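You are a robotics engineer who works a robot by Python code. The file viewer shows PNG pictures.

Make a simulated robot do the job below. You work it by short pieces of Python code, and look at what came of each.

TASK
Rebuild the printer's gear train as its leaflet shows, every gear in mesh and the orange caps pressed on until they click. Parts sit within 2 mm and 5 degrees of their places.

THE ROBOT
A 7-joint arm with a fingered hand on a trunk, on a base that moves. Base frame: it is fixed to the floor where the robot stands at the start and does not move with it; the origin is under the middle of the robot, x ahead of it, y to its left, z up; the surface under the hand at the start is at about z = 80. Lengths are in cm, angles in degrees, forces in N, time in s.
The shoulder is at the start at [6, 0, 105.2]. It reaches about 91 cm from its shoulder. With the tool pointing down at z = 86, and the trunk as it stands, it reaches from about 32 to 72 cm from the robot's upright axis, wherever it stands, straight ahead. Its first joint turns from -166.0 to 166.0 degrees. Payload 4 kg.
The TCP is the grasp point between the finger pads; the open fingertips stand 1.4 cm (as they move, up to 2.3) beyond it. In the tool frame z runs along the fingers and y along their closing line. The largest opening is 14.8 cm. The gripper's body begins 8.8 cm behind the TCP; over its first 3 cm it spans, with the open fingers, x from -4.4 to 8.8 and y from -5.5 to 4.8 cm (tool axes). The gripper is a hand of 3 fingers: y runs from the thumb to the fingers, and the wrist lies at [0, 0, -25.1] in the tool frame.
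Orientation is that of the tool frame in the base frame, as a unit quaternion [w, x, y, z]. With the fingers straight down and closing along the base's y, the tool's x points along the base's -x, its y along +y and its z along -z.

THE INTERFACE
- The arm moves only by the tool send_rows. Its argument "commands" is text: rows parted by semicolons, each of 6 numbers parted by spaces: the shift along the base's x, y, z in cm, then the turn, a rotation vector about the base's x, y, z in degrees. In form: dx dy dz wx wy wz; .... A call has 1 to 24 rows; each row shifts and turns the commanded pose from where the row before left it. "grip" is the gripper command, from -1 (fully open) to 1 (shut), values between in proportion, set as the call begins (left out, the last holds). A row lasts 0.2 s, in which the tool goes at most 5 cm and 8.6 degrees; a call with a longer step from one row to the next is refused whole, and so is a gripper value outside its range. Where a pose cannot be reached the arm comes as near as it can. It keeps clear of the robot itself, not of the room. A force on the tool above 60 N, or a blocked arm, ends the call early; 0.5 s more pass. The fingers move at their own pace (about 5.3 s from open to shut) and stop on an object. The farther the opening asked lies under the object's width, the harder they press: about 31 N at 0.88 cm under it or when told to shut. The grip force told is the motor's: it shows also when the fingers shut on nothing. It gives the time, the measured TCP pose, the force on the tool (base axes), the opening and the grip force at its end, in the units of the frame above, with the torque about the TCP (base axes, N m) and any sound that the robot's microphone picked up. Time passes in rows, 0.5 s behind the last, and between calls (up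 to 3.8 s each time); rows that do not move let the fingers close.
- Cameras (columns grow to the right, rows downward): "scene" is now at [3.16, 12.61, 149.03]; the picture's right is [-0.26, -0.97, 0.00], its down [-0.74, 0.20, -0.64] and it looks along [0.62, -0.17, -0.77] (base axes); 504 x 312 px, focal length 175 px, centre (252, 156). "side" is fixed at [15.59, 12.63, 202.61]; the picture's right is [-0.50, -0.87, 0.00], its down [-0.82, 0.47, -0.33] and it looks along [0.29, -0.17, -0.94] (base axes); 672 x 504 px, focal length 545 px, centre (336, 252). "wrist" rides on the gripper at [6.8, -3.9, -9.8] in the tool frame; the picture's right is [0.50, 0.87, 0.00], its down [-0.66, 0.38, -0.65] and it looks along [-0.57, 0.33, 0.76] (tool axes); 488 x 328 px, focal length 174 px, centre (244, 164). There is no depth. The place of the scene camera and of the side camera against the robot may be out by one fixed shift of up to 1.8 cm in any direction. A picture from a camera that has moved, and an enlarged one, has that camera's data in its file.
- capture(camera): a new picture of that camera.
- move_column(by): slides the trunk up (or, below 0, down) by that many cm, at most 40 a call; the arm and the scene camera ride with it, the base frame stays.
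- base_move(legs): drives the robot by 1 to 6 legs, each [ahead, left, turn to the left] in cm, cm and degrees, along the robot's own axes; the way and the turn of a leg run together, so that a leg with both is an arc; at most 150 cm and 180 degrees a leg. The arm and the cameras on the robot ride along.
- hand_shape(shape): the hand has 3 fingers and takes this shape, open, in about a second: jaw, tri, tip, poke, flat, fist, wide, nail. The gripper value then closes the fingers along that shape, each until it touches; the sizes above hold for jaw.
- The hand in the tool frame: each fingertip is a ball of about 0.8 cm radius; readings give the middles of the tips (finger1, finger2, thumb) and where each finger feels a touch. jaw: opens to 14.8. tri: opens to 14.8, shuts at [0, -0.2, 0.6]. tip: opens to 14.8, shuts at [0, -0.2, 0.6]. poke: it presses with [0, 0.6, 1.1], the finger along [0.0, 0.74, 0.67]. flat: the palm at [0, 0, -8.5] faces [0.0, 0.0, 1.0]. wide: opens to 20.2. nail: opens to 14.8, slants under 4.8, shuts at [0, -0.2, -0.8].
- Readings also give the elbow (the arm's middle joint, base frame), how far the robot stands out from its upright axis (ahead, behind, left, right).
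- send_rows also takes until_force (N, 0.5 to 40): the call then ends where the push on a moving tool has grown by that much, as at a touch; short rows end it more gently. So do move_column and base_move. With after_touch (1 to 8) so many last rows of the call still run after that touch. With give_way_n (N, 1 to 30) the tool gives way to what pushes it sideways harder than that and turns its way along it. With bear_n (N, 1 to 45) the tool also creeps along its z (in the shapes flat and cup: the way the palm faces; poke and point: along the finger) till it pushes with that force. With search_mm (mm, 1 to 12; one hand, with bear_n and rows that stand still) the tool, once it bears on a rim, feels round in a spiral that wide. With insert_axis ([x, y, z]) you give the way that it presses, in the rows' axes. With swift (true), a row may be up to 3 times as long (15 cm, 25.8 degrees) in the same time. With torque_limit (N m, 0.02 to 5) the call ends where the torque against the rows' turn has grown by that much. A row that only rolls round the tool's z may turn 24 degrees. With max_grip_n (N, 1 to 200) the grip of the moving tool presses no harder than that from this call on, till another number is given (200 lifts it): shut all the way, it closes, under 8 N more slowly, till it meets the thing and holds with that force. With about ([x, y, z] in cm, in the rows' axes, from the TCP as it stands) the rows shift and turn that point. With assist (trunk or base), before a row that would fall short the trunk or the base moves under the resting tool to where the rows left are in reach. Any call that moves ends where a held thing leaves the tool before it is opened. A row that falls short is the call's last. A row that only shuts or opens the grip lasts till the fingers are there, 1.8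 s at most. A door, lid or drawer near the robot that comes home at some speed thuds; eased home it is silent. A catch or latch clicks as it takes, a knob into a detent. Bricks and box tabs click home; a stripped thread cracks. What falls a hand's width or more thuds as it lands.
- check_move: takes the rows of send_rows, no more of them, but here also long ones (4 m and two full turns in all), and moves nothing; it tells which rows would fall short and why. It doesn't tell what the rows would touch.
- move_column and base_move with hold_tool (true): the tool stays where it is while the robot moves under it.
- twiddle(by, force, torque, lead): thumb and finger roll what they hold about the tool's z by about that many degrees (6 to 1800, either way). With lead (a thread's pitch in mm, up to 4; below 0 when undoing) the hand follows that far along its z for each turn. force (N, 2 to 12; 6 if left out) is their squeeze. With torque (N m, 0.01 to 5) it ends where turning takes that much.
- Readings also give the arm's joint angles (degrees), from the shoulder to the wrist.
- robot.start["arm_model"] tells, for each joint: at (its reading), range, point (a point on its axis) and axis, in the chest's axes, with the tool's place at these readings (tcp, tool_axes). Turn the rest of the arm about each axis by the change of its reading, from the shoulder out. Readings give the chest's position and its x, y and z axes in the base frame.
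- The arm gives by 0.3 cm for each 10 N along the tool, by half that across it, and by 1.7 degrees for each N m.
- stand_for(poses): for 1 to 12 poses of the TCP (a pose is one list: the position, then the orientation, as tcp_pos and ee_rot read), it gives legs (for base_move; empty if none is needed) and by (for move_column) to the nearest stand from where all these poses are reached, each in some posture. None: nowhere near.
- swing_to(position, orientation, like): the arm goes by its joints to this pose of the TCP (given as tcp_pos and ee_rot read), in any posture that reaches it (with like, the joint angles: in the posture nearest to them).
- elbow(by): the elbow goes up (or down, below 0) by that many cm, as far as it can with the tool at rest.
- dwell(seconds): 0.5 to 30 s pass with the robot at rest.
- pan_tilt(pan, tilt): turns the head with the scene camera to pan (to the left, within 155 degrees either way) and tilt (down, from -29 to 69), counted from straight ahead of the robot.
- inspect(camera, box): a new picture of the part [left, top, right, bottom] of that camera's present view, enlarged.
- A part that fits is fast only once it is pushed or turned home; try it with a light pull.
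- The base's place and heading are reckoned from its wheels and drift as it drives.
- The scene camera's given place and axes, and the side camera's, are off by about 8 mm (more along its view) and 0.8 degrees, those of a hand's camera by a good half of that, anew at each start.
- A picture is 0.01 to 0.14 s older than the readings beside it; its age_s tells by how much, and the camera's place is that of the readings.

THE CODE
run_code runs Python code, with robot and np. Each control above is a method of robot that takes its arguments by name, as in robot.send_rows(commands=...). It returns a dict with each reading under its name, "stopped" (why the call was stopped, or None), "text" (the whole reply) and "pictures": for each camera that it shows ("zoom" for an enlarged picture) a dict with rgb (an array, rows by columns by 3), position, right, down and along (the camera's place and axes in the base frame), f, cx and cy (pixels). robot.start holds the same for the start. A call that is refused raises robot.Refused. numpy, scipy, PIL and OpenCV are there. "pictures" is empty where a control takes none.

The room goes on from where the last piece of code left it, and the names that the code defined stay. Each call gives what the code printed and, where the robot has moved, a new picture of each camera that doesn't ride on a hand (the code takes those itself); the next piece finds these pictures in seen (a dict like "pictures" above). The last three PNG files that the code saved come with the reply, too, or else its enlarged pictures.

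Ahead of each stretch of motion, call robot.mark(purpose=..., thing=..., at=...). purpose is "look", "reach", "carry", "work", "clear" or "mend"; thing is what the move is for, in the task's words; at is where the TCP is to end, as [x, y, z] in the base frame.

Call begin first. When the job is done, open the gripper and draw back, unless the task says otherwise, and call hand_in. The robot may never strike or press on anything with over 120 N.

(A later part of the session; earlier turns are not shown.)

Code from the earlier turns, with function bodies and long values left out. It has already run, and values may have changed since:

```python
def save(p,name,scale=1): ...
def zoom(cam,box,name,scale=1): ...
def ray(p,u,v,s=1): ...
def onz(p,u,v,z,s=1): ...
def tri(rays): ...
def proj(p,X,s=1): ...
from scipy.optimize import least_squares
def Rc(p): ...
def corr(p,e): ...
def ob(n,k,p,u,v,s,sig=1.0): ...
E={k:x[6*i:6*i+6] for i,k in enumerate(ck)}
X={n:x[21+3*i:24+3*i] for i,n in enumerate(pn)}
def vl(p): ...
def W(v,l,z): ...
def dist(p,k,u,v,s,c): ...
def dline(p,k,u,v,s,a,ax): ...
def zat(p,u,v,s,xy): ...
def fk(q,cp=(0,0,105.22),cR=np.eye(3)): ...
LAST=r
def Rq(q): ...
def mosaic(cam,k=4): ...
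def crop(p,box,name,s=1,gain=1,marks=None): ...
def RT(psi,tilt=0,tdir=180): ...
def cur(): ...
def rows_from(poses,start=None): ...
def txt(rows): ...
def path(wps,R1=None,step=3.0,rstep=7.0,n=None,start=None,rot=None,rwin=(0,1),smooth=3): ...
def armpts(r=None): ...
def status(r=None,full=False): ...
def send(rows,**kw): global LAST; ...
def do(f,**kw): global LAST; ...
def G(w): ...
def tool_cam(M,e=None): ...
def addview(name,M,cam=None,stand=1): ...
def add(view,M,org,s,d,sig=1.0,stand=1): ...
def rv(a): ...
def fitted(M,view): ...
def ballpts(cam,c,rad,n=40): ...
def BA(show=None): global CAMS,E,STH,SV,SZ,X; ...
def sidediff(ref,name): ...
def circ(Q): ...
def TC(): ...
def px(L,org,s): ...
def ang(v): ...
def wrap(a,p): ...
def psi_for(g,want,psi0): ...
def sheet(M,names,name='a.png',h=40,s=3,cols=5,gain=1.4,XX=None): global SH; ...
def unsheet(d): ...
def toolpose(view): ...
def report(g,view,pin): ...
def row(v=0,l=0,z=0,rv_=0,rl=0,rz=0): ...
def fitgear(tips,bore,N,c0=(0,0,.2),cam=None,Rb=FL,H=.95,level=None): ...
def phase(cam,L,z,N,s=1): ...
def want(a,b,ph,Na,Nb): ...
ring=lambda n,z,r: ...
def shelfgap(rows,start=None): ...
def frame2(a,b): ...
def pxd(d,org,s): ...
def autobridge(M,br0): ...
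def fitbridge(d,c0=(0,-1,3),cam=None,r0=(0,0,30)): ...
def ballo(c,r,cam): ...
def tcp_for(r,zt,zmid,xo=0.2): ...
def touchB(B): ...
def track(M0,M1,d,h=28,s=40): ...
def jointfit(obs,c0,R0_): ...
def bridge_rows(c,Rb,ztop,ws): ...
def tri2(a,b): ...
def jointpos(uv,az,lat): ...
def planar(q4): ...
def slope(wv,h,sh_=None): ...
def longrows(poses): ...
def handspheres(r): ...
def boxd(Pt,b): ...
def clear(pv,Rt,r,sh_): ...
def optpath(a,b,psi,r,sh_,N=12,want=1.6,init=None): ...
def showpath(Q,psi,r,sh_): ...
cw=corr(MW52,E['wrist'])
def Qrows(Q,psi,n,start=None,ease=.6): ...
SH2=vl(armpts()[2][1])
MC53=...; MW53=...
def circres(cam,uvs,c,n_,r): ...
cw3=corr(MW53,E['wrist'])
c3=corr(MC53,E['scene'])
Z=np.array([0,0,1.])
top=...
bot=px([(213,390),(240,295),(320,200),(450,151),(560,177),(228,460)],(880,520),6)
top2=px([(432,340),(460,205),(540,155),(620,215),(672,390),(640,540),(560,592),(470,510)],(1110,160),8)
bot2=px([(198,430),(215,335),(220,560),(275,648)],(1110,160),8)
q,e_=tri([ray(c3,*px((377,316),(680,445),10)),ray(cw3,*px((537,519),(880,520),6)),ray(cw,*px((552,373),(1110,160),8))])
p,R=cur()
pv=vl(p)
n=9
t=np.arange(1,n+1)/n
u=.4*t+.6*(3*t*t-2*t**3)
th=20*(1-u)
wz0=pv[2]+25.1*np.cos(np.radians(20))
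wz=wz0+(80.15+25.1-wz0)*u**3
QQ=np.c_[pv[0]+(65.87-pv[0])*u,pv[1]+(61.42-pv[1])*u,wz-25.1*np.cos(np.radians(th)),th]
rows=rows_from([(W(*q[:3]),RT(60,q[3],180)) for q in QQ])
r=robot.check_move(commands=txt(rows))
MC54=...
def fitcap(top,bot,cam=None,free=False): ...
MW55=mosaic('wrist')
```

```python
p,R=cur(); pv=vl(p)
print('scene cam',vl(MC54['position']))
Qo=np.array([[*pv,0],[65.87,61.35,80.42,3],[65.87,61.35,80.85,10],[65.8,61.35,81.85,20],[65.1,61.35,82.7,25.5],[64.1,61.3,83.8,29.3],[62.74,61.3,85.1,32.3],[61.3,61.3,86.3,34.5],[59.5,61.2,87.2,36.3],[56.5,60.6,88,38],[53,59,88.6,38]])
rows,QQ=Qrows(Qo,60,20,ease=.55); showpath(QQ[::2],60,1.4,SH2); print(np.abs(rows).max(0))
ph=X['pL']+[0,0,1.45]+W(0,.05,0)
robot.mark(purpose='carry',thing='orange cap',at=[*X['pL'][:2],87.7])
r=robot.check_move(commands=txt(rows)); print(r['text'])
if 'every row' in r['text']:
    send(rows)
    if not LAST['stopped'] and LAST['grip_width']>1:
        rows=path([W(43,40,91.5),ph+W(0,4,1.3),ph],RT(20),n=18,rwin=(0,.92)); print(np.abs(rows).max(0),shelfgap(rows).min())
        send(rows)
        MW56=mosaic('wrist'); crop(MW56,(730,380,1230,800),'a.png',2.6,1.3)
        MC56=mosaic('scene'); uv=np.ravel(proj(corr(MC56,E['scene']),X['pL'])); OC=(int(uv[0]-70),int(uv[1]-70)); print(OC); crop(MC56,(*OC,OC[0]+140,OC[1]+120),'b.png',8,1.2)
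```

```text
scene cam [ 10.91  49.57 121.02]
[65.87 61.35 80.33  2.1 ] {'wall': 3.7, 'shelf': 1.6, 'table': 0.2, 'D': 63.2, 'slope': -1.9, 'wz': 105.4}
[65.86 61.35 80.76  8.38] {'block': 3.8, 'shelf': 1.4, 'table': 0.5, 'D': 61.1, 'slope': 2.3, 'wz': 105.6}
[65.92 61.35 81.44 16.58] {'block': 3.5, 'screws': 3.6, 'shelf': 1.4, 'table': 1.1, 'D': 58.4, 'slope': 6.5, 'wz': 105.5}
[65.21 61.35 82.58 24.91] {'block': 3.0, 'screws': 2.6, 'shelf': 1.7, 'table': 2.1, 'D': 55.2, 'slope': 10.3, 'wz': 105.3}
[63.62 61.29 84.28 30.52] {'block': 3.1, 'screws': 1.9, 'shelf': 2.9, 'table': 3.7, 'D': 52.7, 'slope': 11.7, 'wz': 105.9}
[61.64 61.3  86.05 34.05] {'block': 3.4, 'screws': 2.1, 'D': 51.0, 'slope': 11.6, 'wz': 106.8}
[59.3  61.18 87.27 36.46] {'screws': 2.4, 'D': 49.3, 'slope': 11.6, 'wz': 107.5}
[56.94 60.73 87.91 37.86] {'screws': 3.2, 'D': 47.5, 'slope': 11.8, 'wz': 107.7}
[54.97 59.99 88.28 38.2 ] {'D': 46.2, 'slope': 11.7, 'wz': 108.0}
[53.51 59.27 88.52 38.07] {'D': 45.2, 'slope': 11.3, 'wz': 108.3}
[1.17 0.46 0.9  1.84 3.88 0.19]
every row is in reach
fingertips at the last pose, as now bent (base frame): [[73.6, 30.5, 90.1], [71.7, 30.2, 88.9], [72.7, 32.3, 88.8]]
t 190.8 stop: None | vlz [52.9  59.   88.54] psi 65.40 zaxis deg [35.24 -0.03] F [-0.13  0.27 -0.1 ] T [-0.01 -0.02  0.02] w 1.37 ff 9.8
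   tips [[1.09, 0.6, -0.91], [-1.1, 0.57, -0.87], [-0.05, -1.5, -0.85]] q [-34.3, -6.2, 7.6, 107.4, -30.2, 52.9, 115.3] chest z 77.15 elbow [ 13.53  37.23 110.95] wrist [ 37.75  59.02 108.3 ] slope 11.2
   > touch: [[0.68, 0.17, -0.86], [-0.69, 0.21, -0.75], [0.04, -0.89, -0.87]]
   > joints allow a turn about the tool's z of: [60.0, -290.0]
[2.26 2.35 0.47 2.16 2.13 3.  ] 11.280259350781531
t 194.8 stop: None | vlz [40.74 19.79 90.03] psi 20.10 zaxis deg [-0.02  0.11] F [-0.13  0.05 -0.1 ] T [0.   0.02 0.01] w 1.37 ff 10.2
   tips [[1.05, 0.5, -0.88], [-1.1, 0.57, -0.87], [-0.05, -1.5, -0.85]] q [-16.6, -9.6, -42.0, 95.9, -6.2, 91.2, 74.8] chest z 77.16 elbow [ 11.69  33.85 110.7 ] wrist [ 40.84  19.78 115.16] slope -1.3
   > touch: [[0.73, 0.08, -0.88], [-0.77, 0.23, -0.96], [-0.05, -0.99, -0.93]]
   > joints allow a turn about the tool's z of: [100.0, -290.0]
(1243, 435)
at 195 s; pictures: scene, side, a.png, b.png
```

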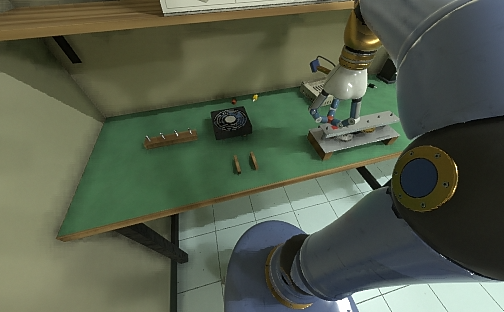

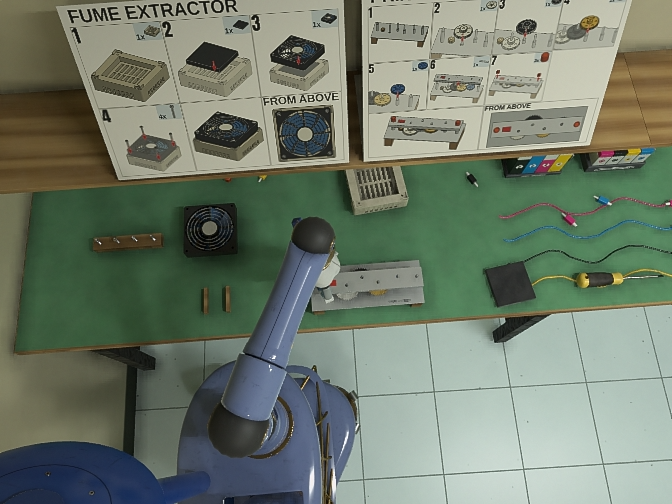

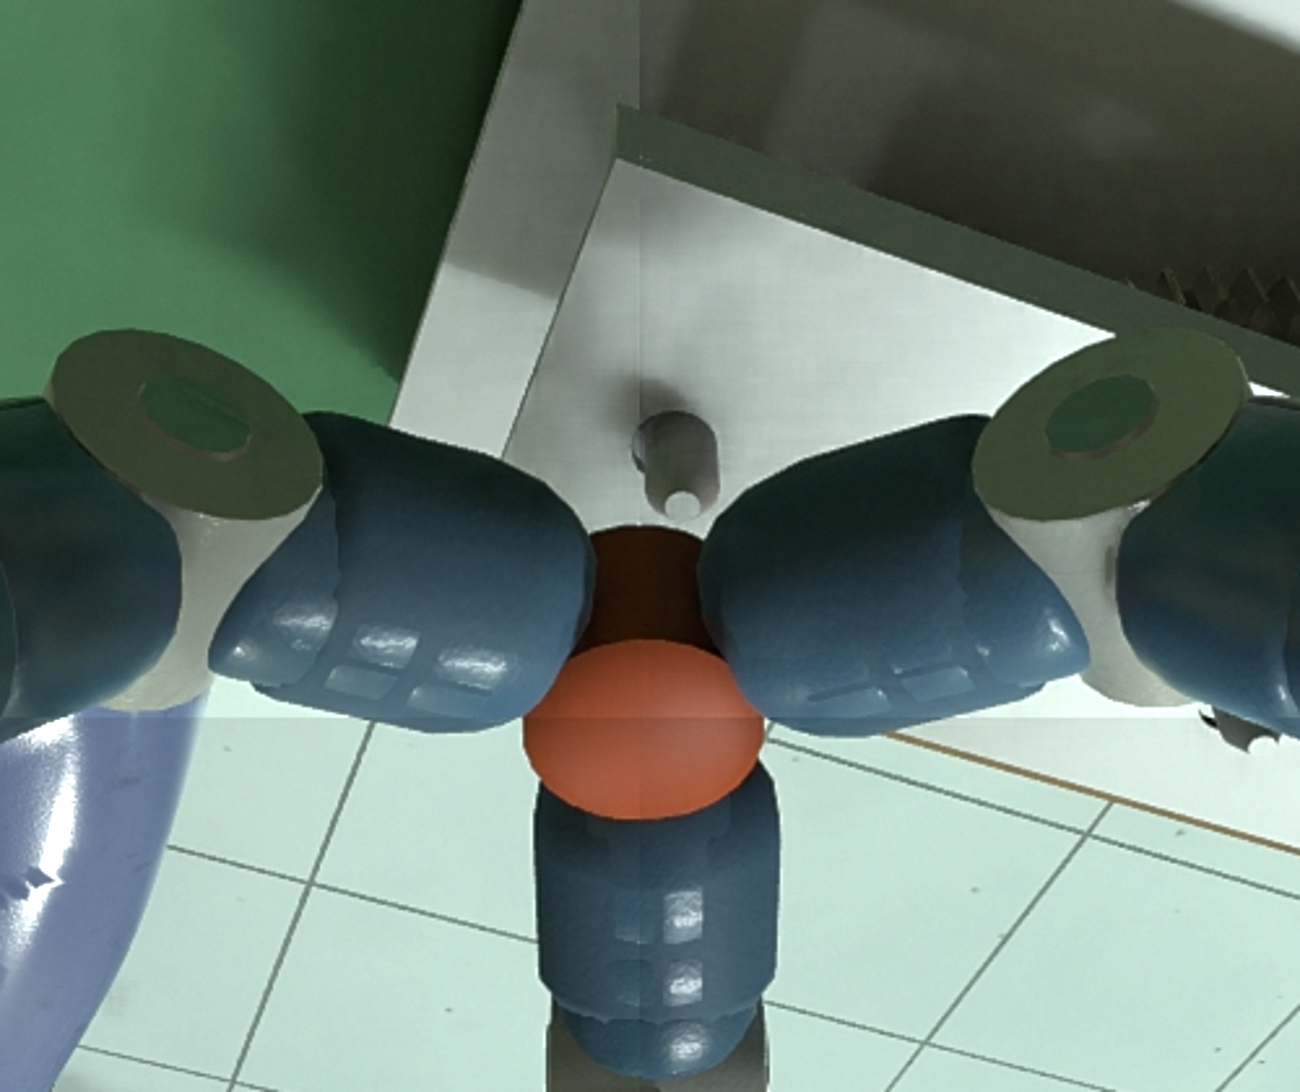

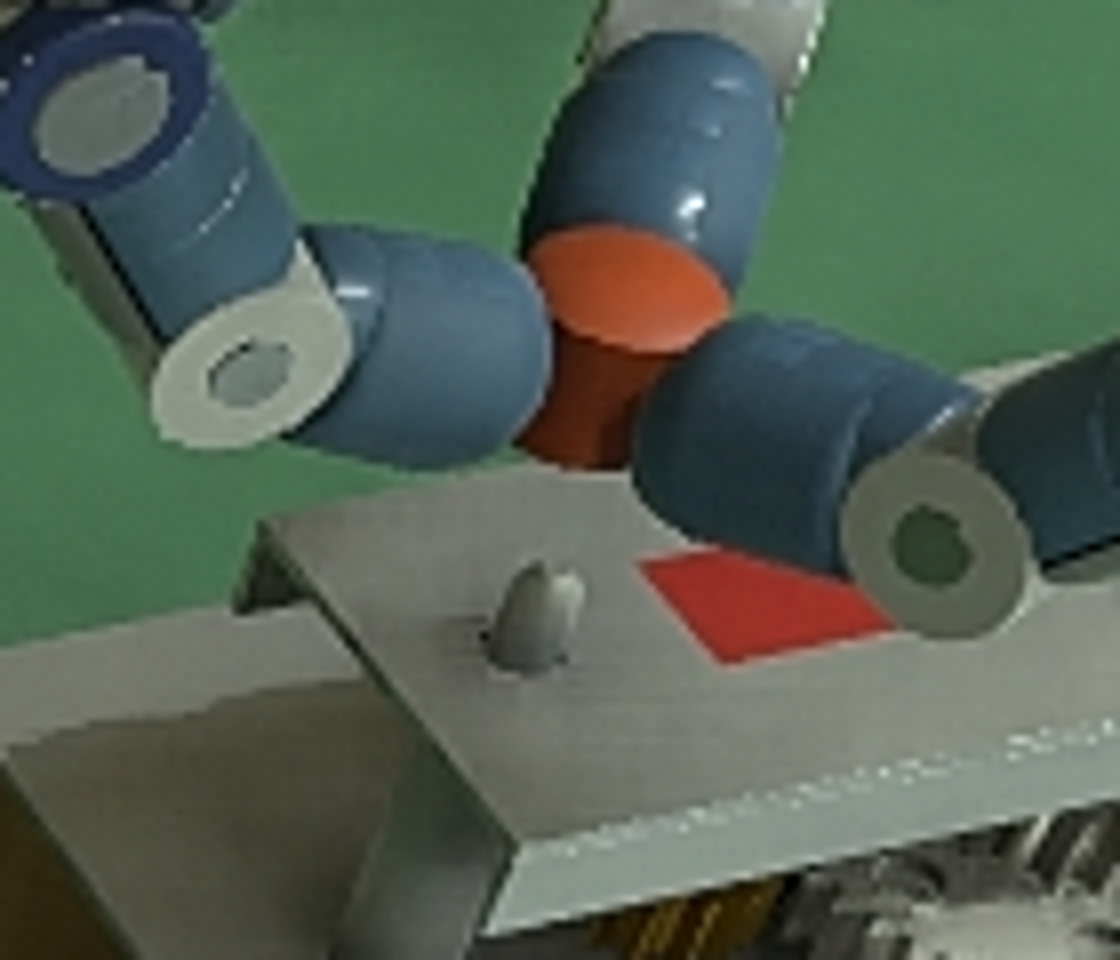

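```python
cw=corr(MW56,E['wrist']); c6=corr(MC56,E['scene'])
xc=fitcap(px([(524,735),(580,652),(643,640),(712,654),(764,728),(735,787),(643,820),(555,791)],(730,380),2.6),px([(600,532),(643,525),(695,536)],(730,380),2.6))
p,R=cur(); print('cap bottom',vl(p+R@xc[:3]))
a,e1=tri([ray(cw,*px((644,731),(730,380),2.6)),ray(c6,*px((627,288),OC,8))])
b,e2=tri([ray(cw,*px((683,505),(730,380),2.6)),ray(c6,*px((556,570),OC,8))])
print(vl(a),e1,vl(b),e2,'post - cap',vl(b-a))
b2=onz(cw,*px((683,505),(730,380),2.6),88.6); print('wrist only',vl(b2),vl(b2-(p+R@xc[:3])))
print('scene only post',vl(onz(c6,*px((556,570),OC,8),88.6)))
```

```text
cap bottom in tool [ 0.01 -0.11 -0.19] tilt [0.28 0.21] max res 0.010
cap bottom [40.77 19.9  90.22]
[40.8  20.07 91.5 ] [0.016, 0.016] [40.69 19.7  88.5 ] [0.004, 0.004] post - cap [-0.11 -0.37 -3.  ]
wrist only [40.75 19.73 88.6 ] [-0.02 -0.17 -1.62]
scene only post [40.59 19.79 88.6 ]
at 195 s; pictures: none, as the robot has not moved
```

```python
send([row(-.04,-.12,-.25),row(-.04,-.13,-.5),row(-.02,-.08,-.45),row(0,-.02,-.2)],until_force=3)
MW57=mosaic('wrist'); crop(MW57,(730,380,1230,800),'a.png',2.6,1.3)
MC57=mosaic('scene'); crop(MC57,(*OC,OC[0]+140,OC[1]+120),'b.png',8,1.2)
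```

```text
t 195.9 stop: None | vlz [40.7  19.41 88.75] psi 20.10 zaxis deg [0. 0.] F [0.37 0.62 0.4 ] T [ 0.02 -0.05  0.  ] w 1.37 ff 10.2
   tips [[1.05, 0.5, -0.88], [-1.1, 0.57, -0.87], [-0.05, -1.5, -0.85]] q [-16.2, -9.6, -42.4, 98.5, -6.4, 88.6, 74.3] chest z 77.16 elbow [ 11.64  33.83 110.97] wrist [ 40.83  19.45 113.67] slope 1.4
   > touch: [[0.72, 0.16, -0.85], [-0.65, 0.21, -0.97], [0.06, -1.07, -0.92]]
   > joints allow a turn about the tool's z of: [100.0, -290.0]
at 196 s; pictures: scene, side, a.png, b.png
```

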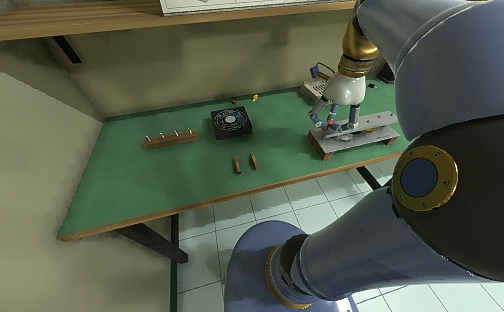

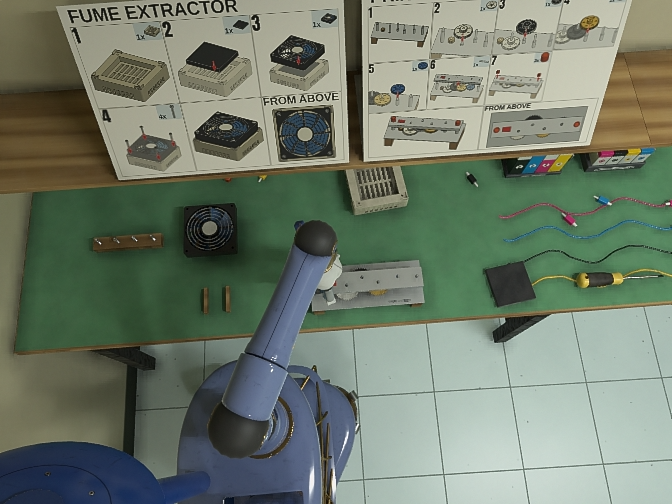

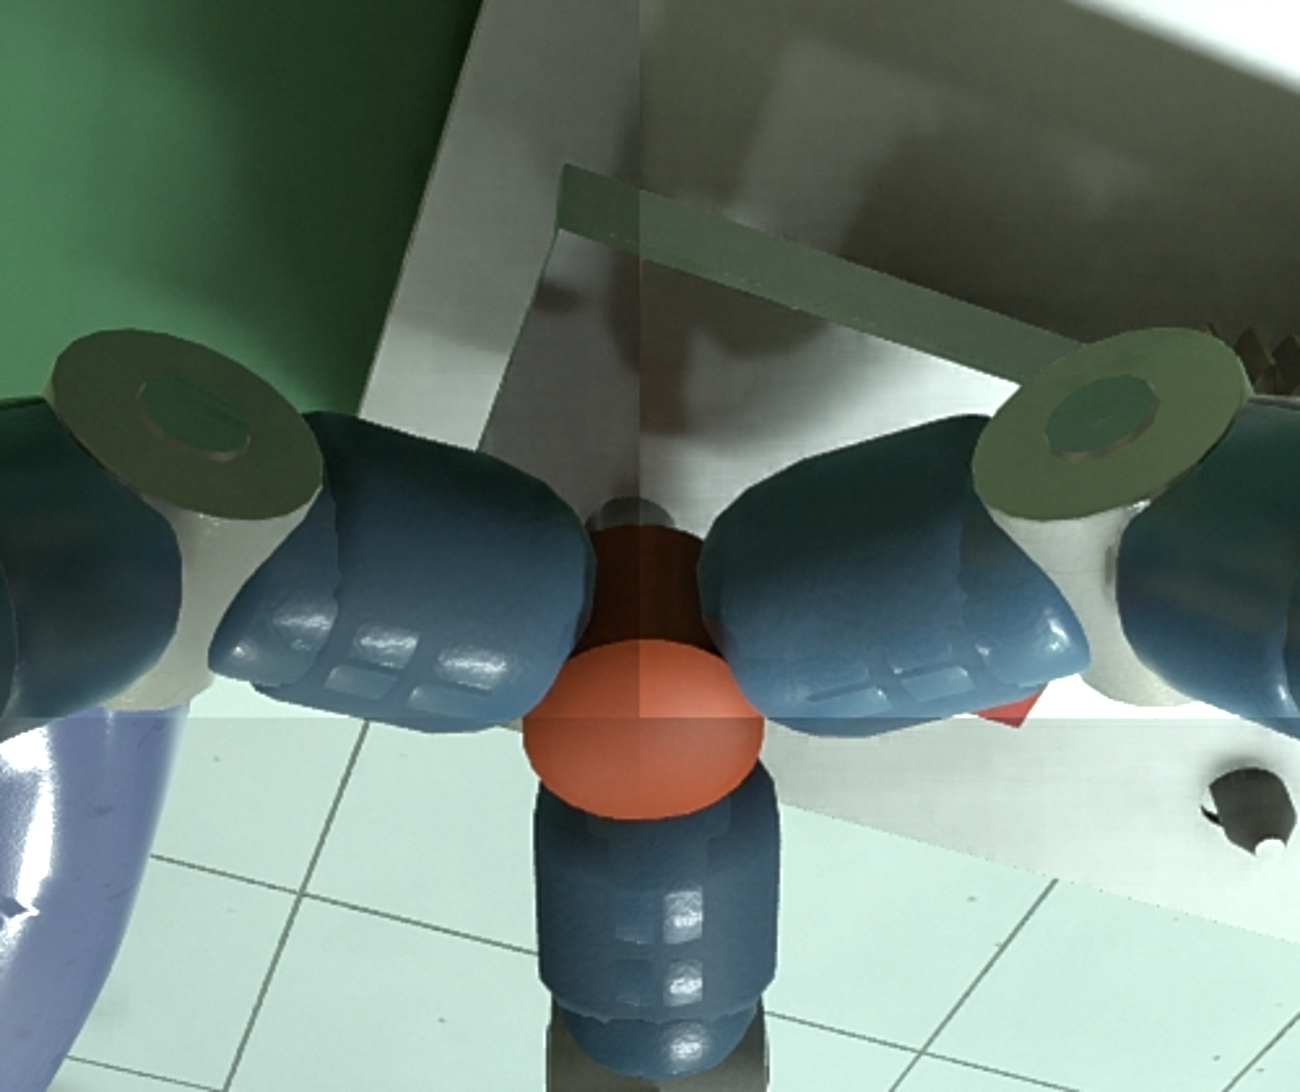

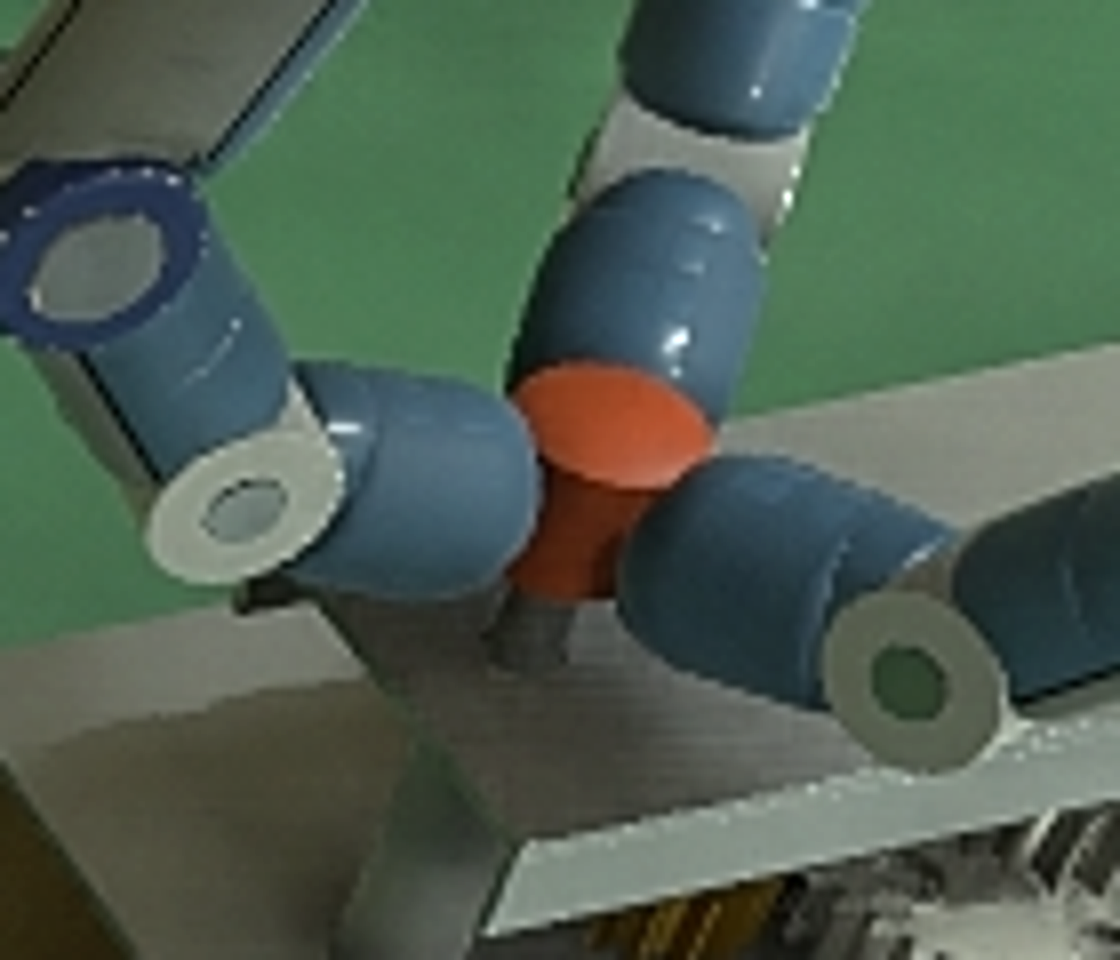

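```python
p,R=cur()
robot.mark(purpose='work',thing='orange cap',at=list(p+[0,0,-1.15]))
send([row(-.01,.03,-.2),row(z=-.2),row(z=-.2),row(z=-.2),row(z=-.15),row(z=-.15),row(z=-.12),row(),row(),row()],until_force=12)
print(LAST['text'][:330], LAST.get('sound'))
MW58=mosaic('wrist'); crop(MW58,(730,380,1230,800),'a.png',2.6,1.3)
MC58=mosaic('scene'); crop(MC58,(*OC,OC[0]+140,OC[1]+120),'b.png',8,1.2)
```

```text
t 198.1 stop: None | vlz [40.64 19.49 87.66] psi 20.21 zaxis deg [ 0.02 -0.11] F [-0.   -0.22  2.  ] T [ 0.01 -0.05  0.03] w 1.38 ff 10.3
   tips [[1.05, 0.5, -0.88], [-1.1, 0.57, -0.87], [-0.05, -1.5, -0.85]] q [-16.0, -10.0, -42.2, 100.6, -6.6, 86.7, 74.5] chest z 77.16 elbow [ 11.31  33.74 110.62] wrist [ 40.71  19.48 112.66] slope 3.1
   > mean force: [-0.32, 0.02, 2.59]
   > touch: [[0.72, 0.12, -0.84], [-0.74, 0.17, -0.75], [0.03, -0.97, -0.87]]
   > joints allow a turn about the tool's z of: [100.0, -290.0]
t: 198.1
tcp_pos: [45.07, 0.19, 87.66]
ee_rot: [0.001, 0.953, -0.302, 0.0]
contact_force: [-0.1, -0.2, 2.0]
mean force: [-0.32, 0.02, 2.59]
torque: [-0.01, -0.05, 0.03]
grip_width: 1.38
finger_force: 10.3
shape: nail
fingertips: [[1.05, 0.5, -0.88], [-1.1, 0.57, -0.87], [-0.05, -1.5, -0.85]]
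touch: [[0.72, 0.12, -0.84], [-0.74,  None
at 198 s; pictures: scene, side, a.png, b.png
```

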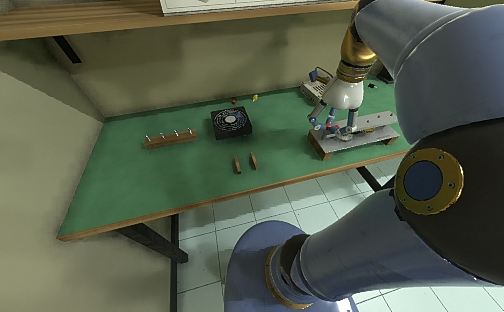

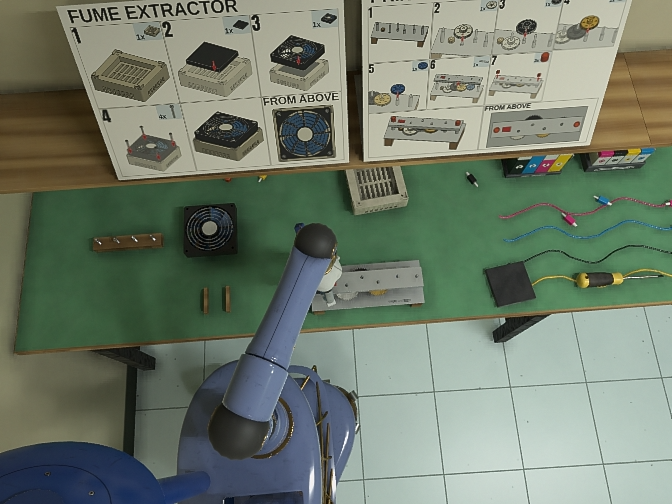

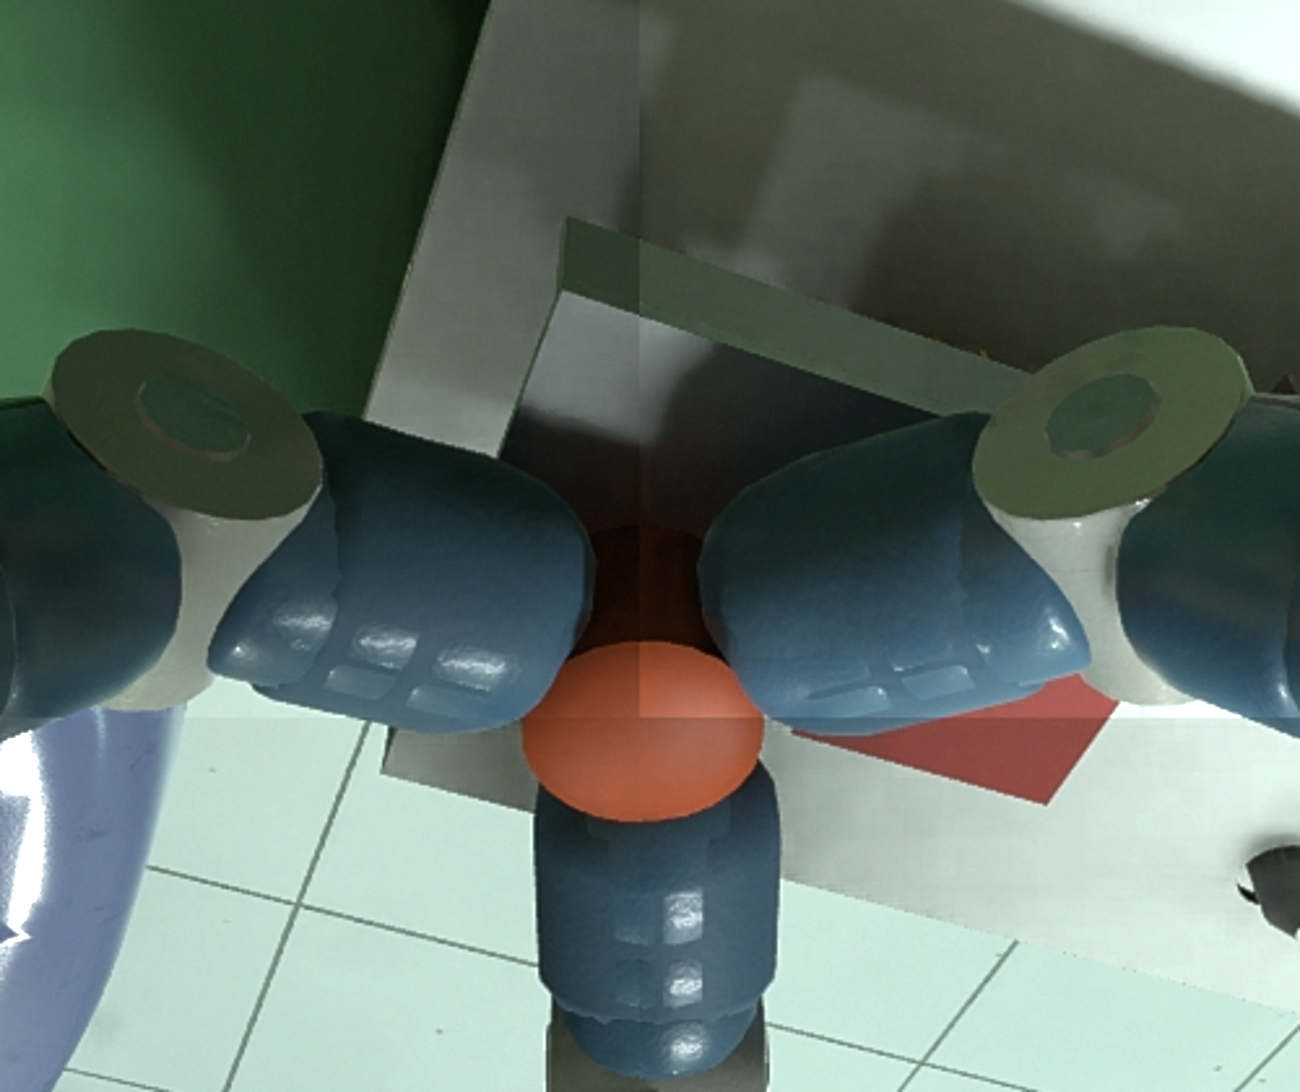

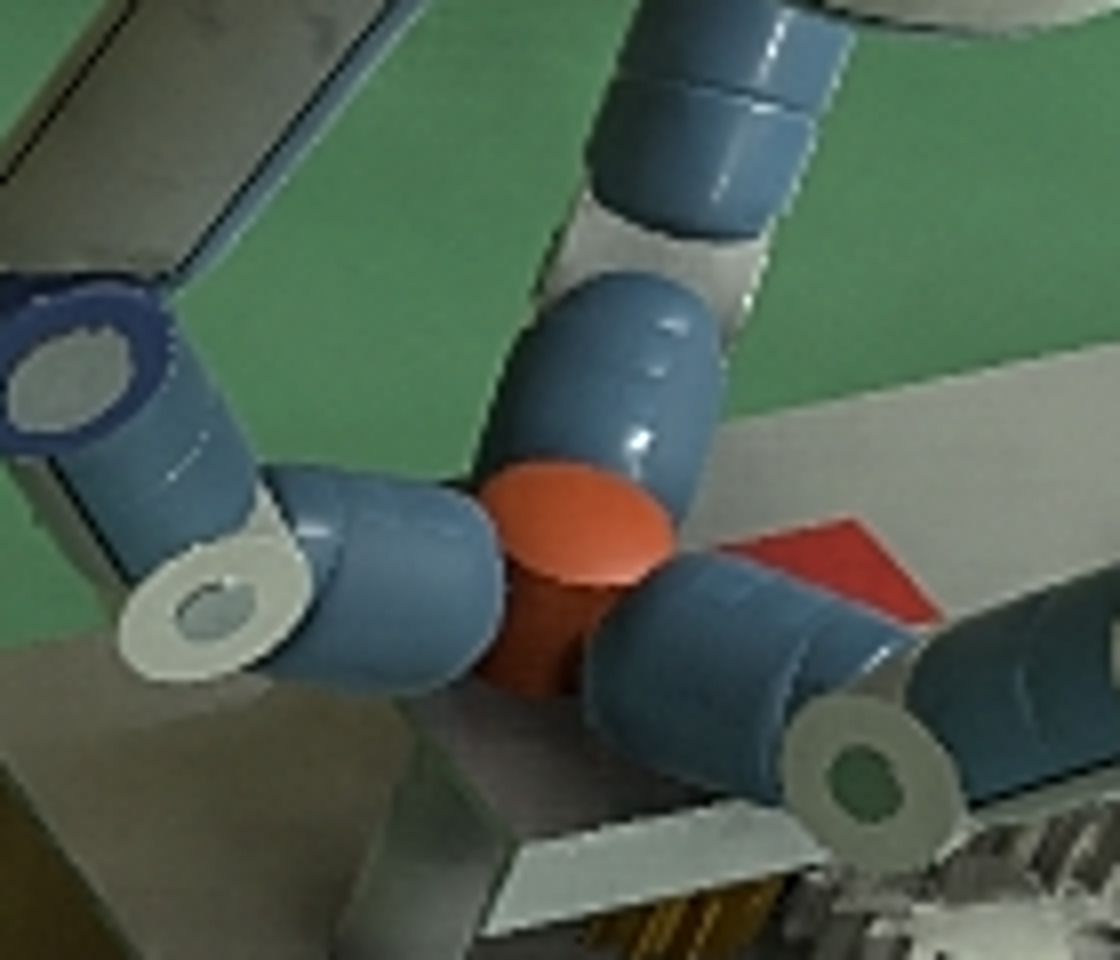

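```python
p,R=cur()
robot.mark(purpose='work',thing='orange cap',at=[p[0],p[1],88.6])
send([row(z=.1),row(z=.1),row(z=.35),row(z=.7),row(z=.6)],grip=G(2.2))
send([row(),row()],grip=1,max_grip_n=10)
MW59=mosaic('wrist'); crop(MW59,(730,380,1230,800),'a.png',2.6,1.3)
MC59=mosaic('scene'); crop(MC59,(*OC,OC[0]+140,OC[1]+120),'b.png',8,1.2)
```

```text
t 199.6 stop: None | vlz [40.49 19.48 89.23] psi 20.21 zaxis deg [0. 0.] F [-0.48  0.77  0.3 ] T [ 0.02 -0.04  0.01] w 2.11 ff 0.0
   tips [[1.65, 0.84, -0.9], [-1.62, 0.9, -0.78], [-0.02, -1.92, -0.8]] q [-15.8, -9.9, -41.9, 97.6, -6.5, 89.7, 74.3] chest z 77.16 elbow [ 11.66  33.72 110.85] wrist [ 40.59  19.46 114.32] slope 0.2
   > joints allow a turn about the tool's z of: [100.0, -290.0]
t 201.1 stop: None | vlz [40.48 19.49 89.24] psi 20.21 zaxis deg [0. 0.] F [-0.54 -0.26 -0.9 ] T [-0.03 -0.04  0.01] w 0.0 ff 9.6
   tips [[0.5, 0.34, -0.71], [-0.74, 0.46, -0.73], [-0.05, -0.66, -0.85]] q [-15.8, -9.9, -41.9, 97.6, -6.5, 89.7, 74.3] chest z 77.16 elbow [ 11.66  33.72 110.85] wrist [ 40.59  19.46 114.32] slope 0.2
   > mean force: [0.12, 0.32, 0.04]
   > joints allow a turn about the tool's z of: [100.0, -290.0]
at 201 s; pictures: scene, side, a.png, b.png
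```

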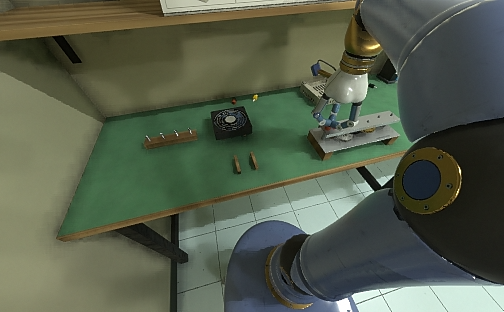

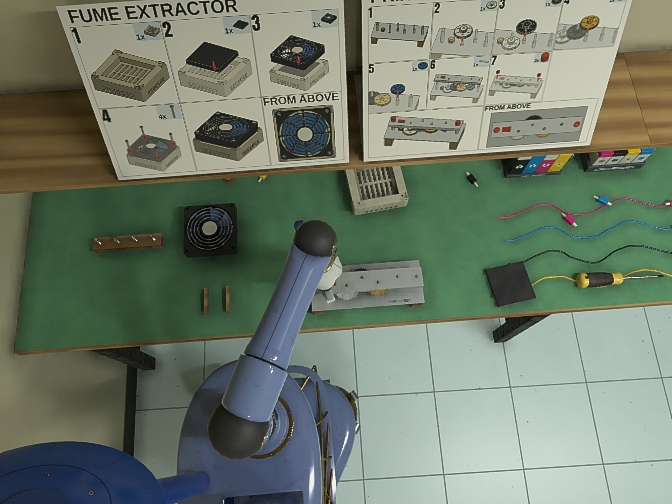

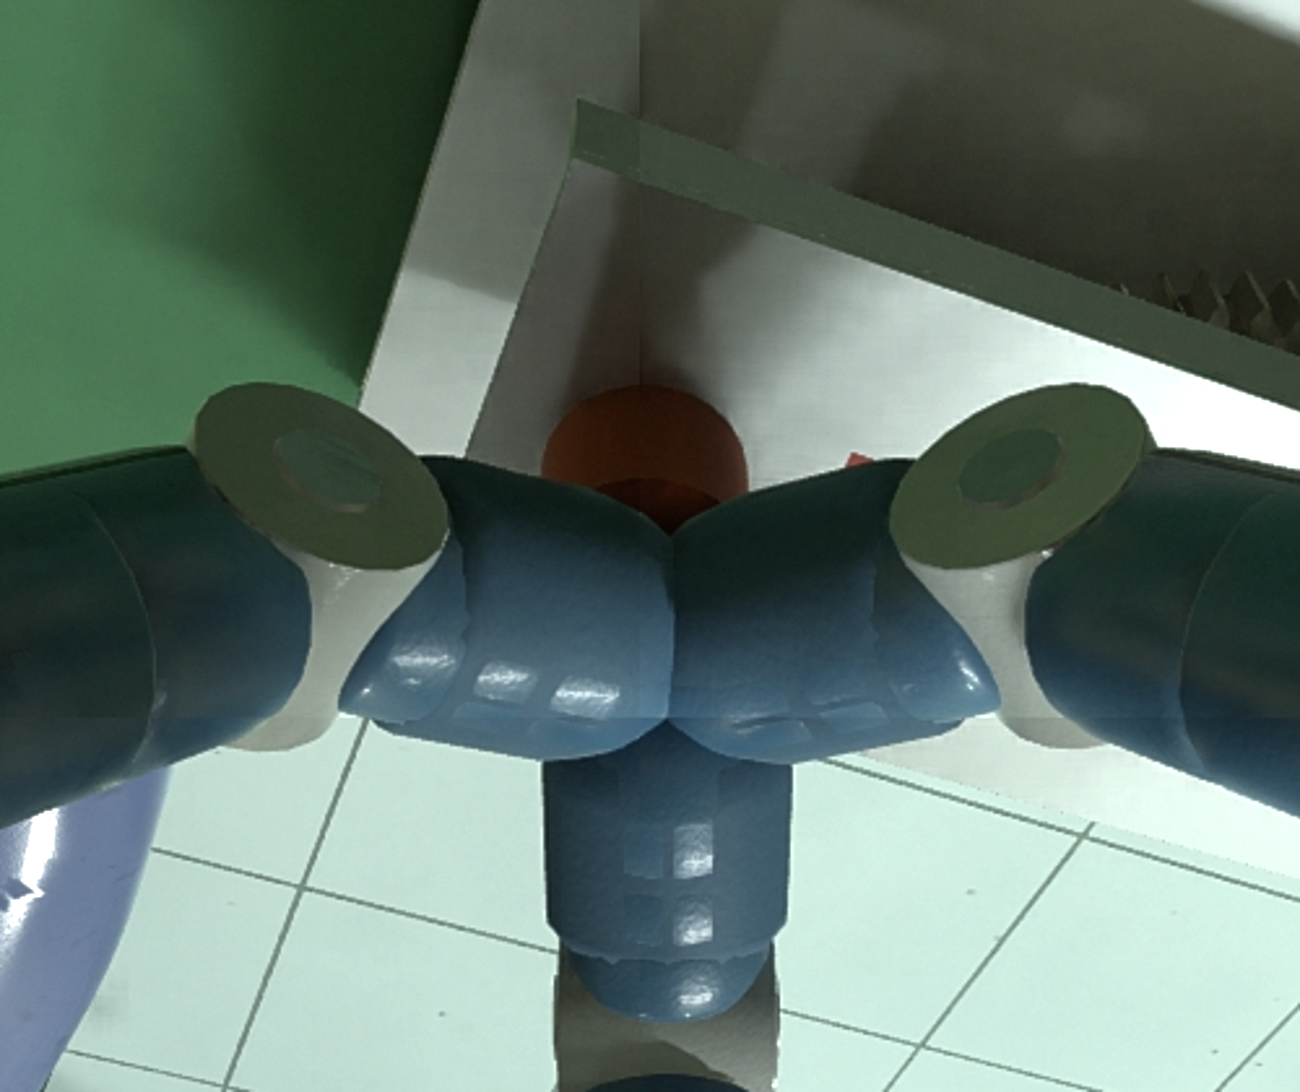

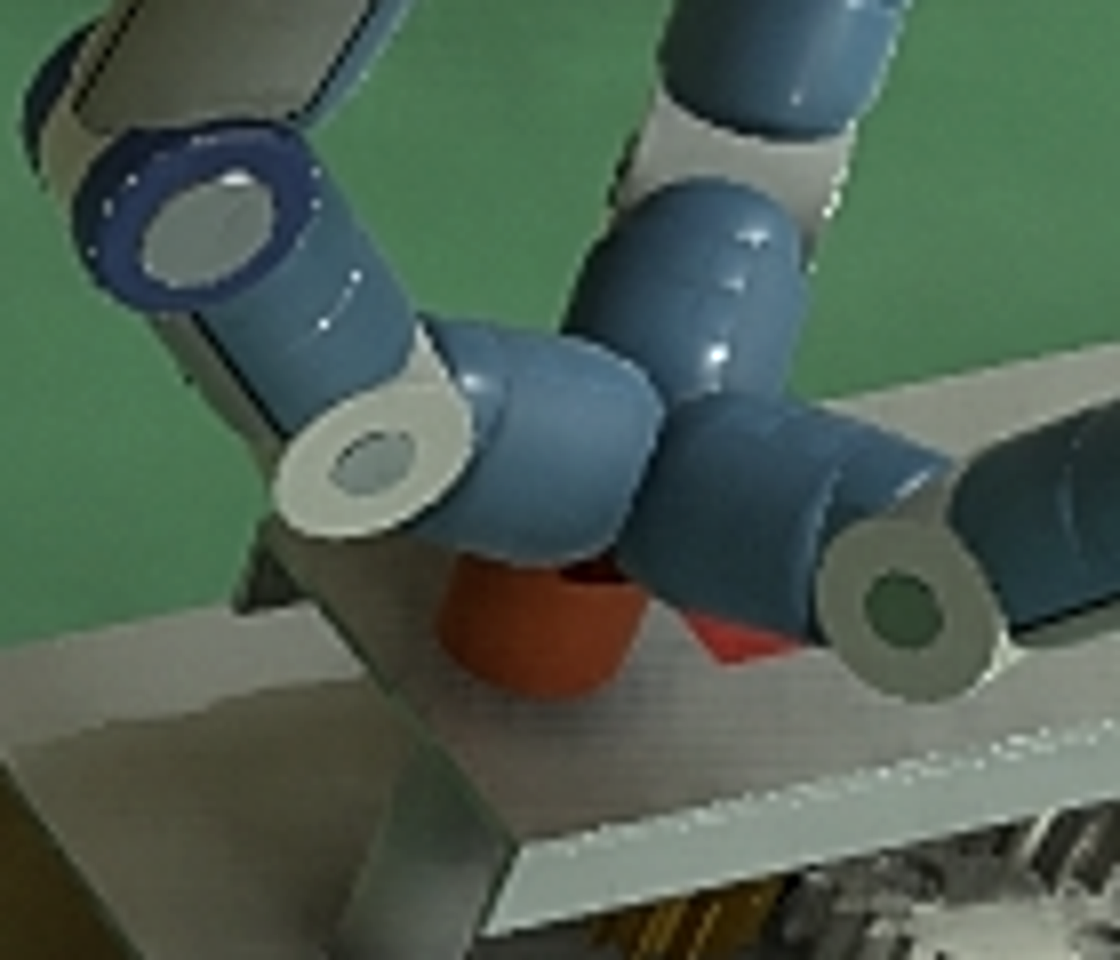

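```python
send([row(.12,.12,-.15)]+[row(z=-.2)]*7,until_force=25)
print(LAST['text'])
MW60=mosaic('wrist'); crop(MW60,(730,380,1230,800),'a.png',2.6,1.3)
MC60=mosaic('scene'); crop(MC60,(*OC,OC[0]+140,OC[1]+120),'b.png',8,1.2)
```

```text
t 203.2 stop: stopped in row 8: the force on the tool changed by as much as was asked; the commanded pose now lies on the row's line, as far along as the tool got | vlz [40.59 19.6  89.1 ] psi 20.21 zaxis deg [ 0.14 -0.21] F [ 0.29 -1.08  4.2 ] T [-0.02 -0.02  0.  ] w 0.0 ff 9.6
   tips [[0.47, 0.43, -0.76], [-0.59, 0.35, -0.84], [0.02, -0.58, -0.88]] q [-15.6, -9.8, -41.4, 98.0, -6.5, 89.1, 74.6] chest z 77.14 elbow [ 11.67  33.94 110.77] wrist [ 40.75  19.69 114.08] slope 0.6
   > joints allow a turn about the tool's z of: [100.0, -290.0]
   > heard: snap
   > stopped in row 8: the force on the tool changed by as much as was asked; the commanded pose now lies on the row's line, as far along as the tool got
t: 203.2
tcp_pos: [45.07, 0.31, 89.1]
ee_rot: [0.002, 0.953, -0.302, 0.001]
contact_force: [-0.2, -1.1, 4.2]
torque: [-0.03, -0.01, 0.0]
grip_width: 0.0
finger_force: 9.6
shape: nail
fingertips: [[0.47, 0.43, -0.76], [-0.59, 0.35, -0.84], [0.02, -0.58, -0.88]]
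joint angles: [-15.6, -9.8, -41.4, 98.0, -6.5, 89.1, 74.6]
elbow: [25.09, 25.66, 110.77]
joints allow a turn about the tool's z of: [100.0, -290.0]
trunk travel left (down, up): [-20.8, 38.2]
robot x, y, heading: [22.35, 30.0, -25.5]
stands out: [43.0, 34.0, 32.1, 30.6]
chest position: [22.99, 30.04, 77.14]
chest axes: [[0.9041, -0.4272, 0.0], [0.4272, 0.9041, -0.0001], [0.0001, 0.0001, 1.0]]
head pan, tilt: [-15.2, 50.3]
heard: snap
stopped in row 8: the force on the tool changed by as much as was asked; the commanded pose now lies on the row's line, as far along as the tool got
at 203 s; pictures: scene, side, a.png, b.png
```

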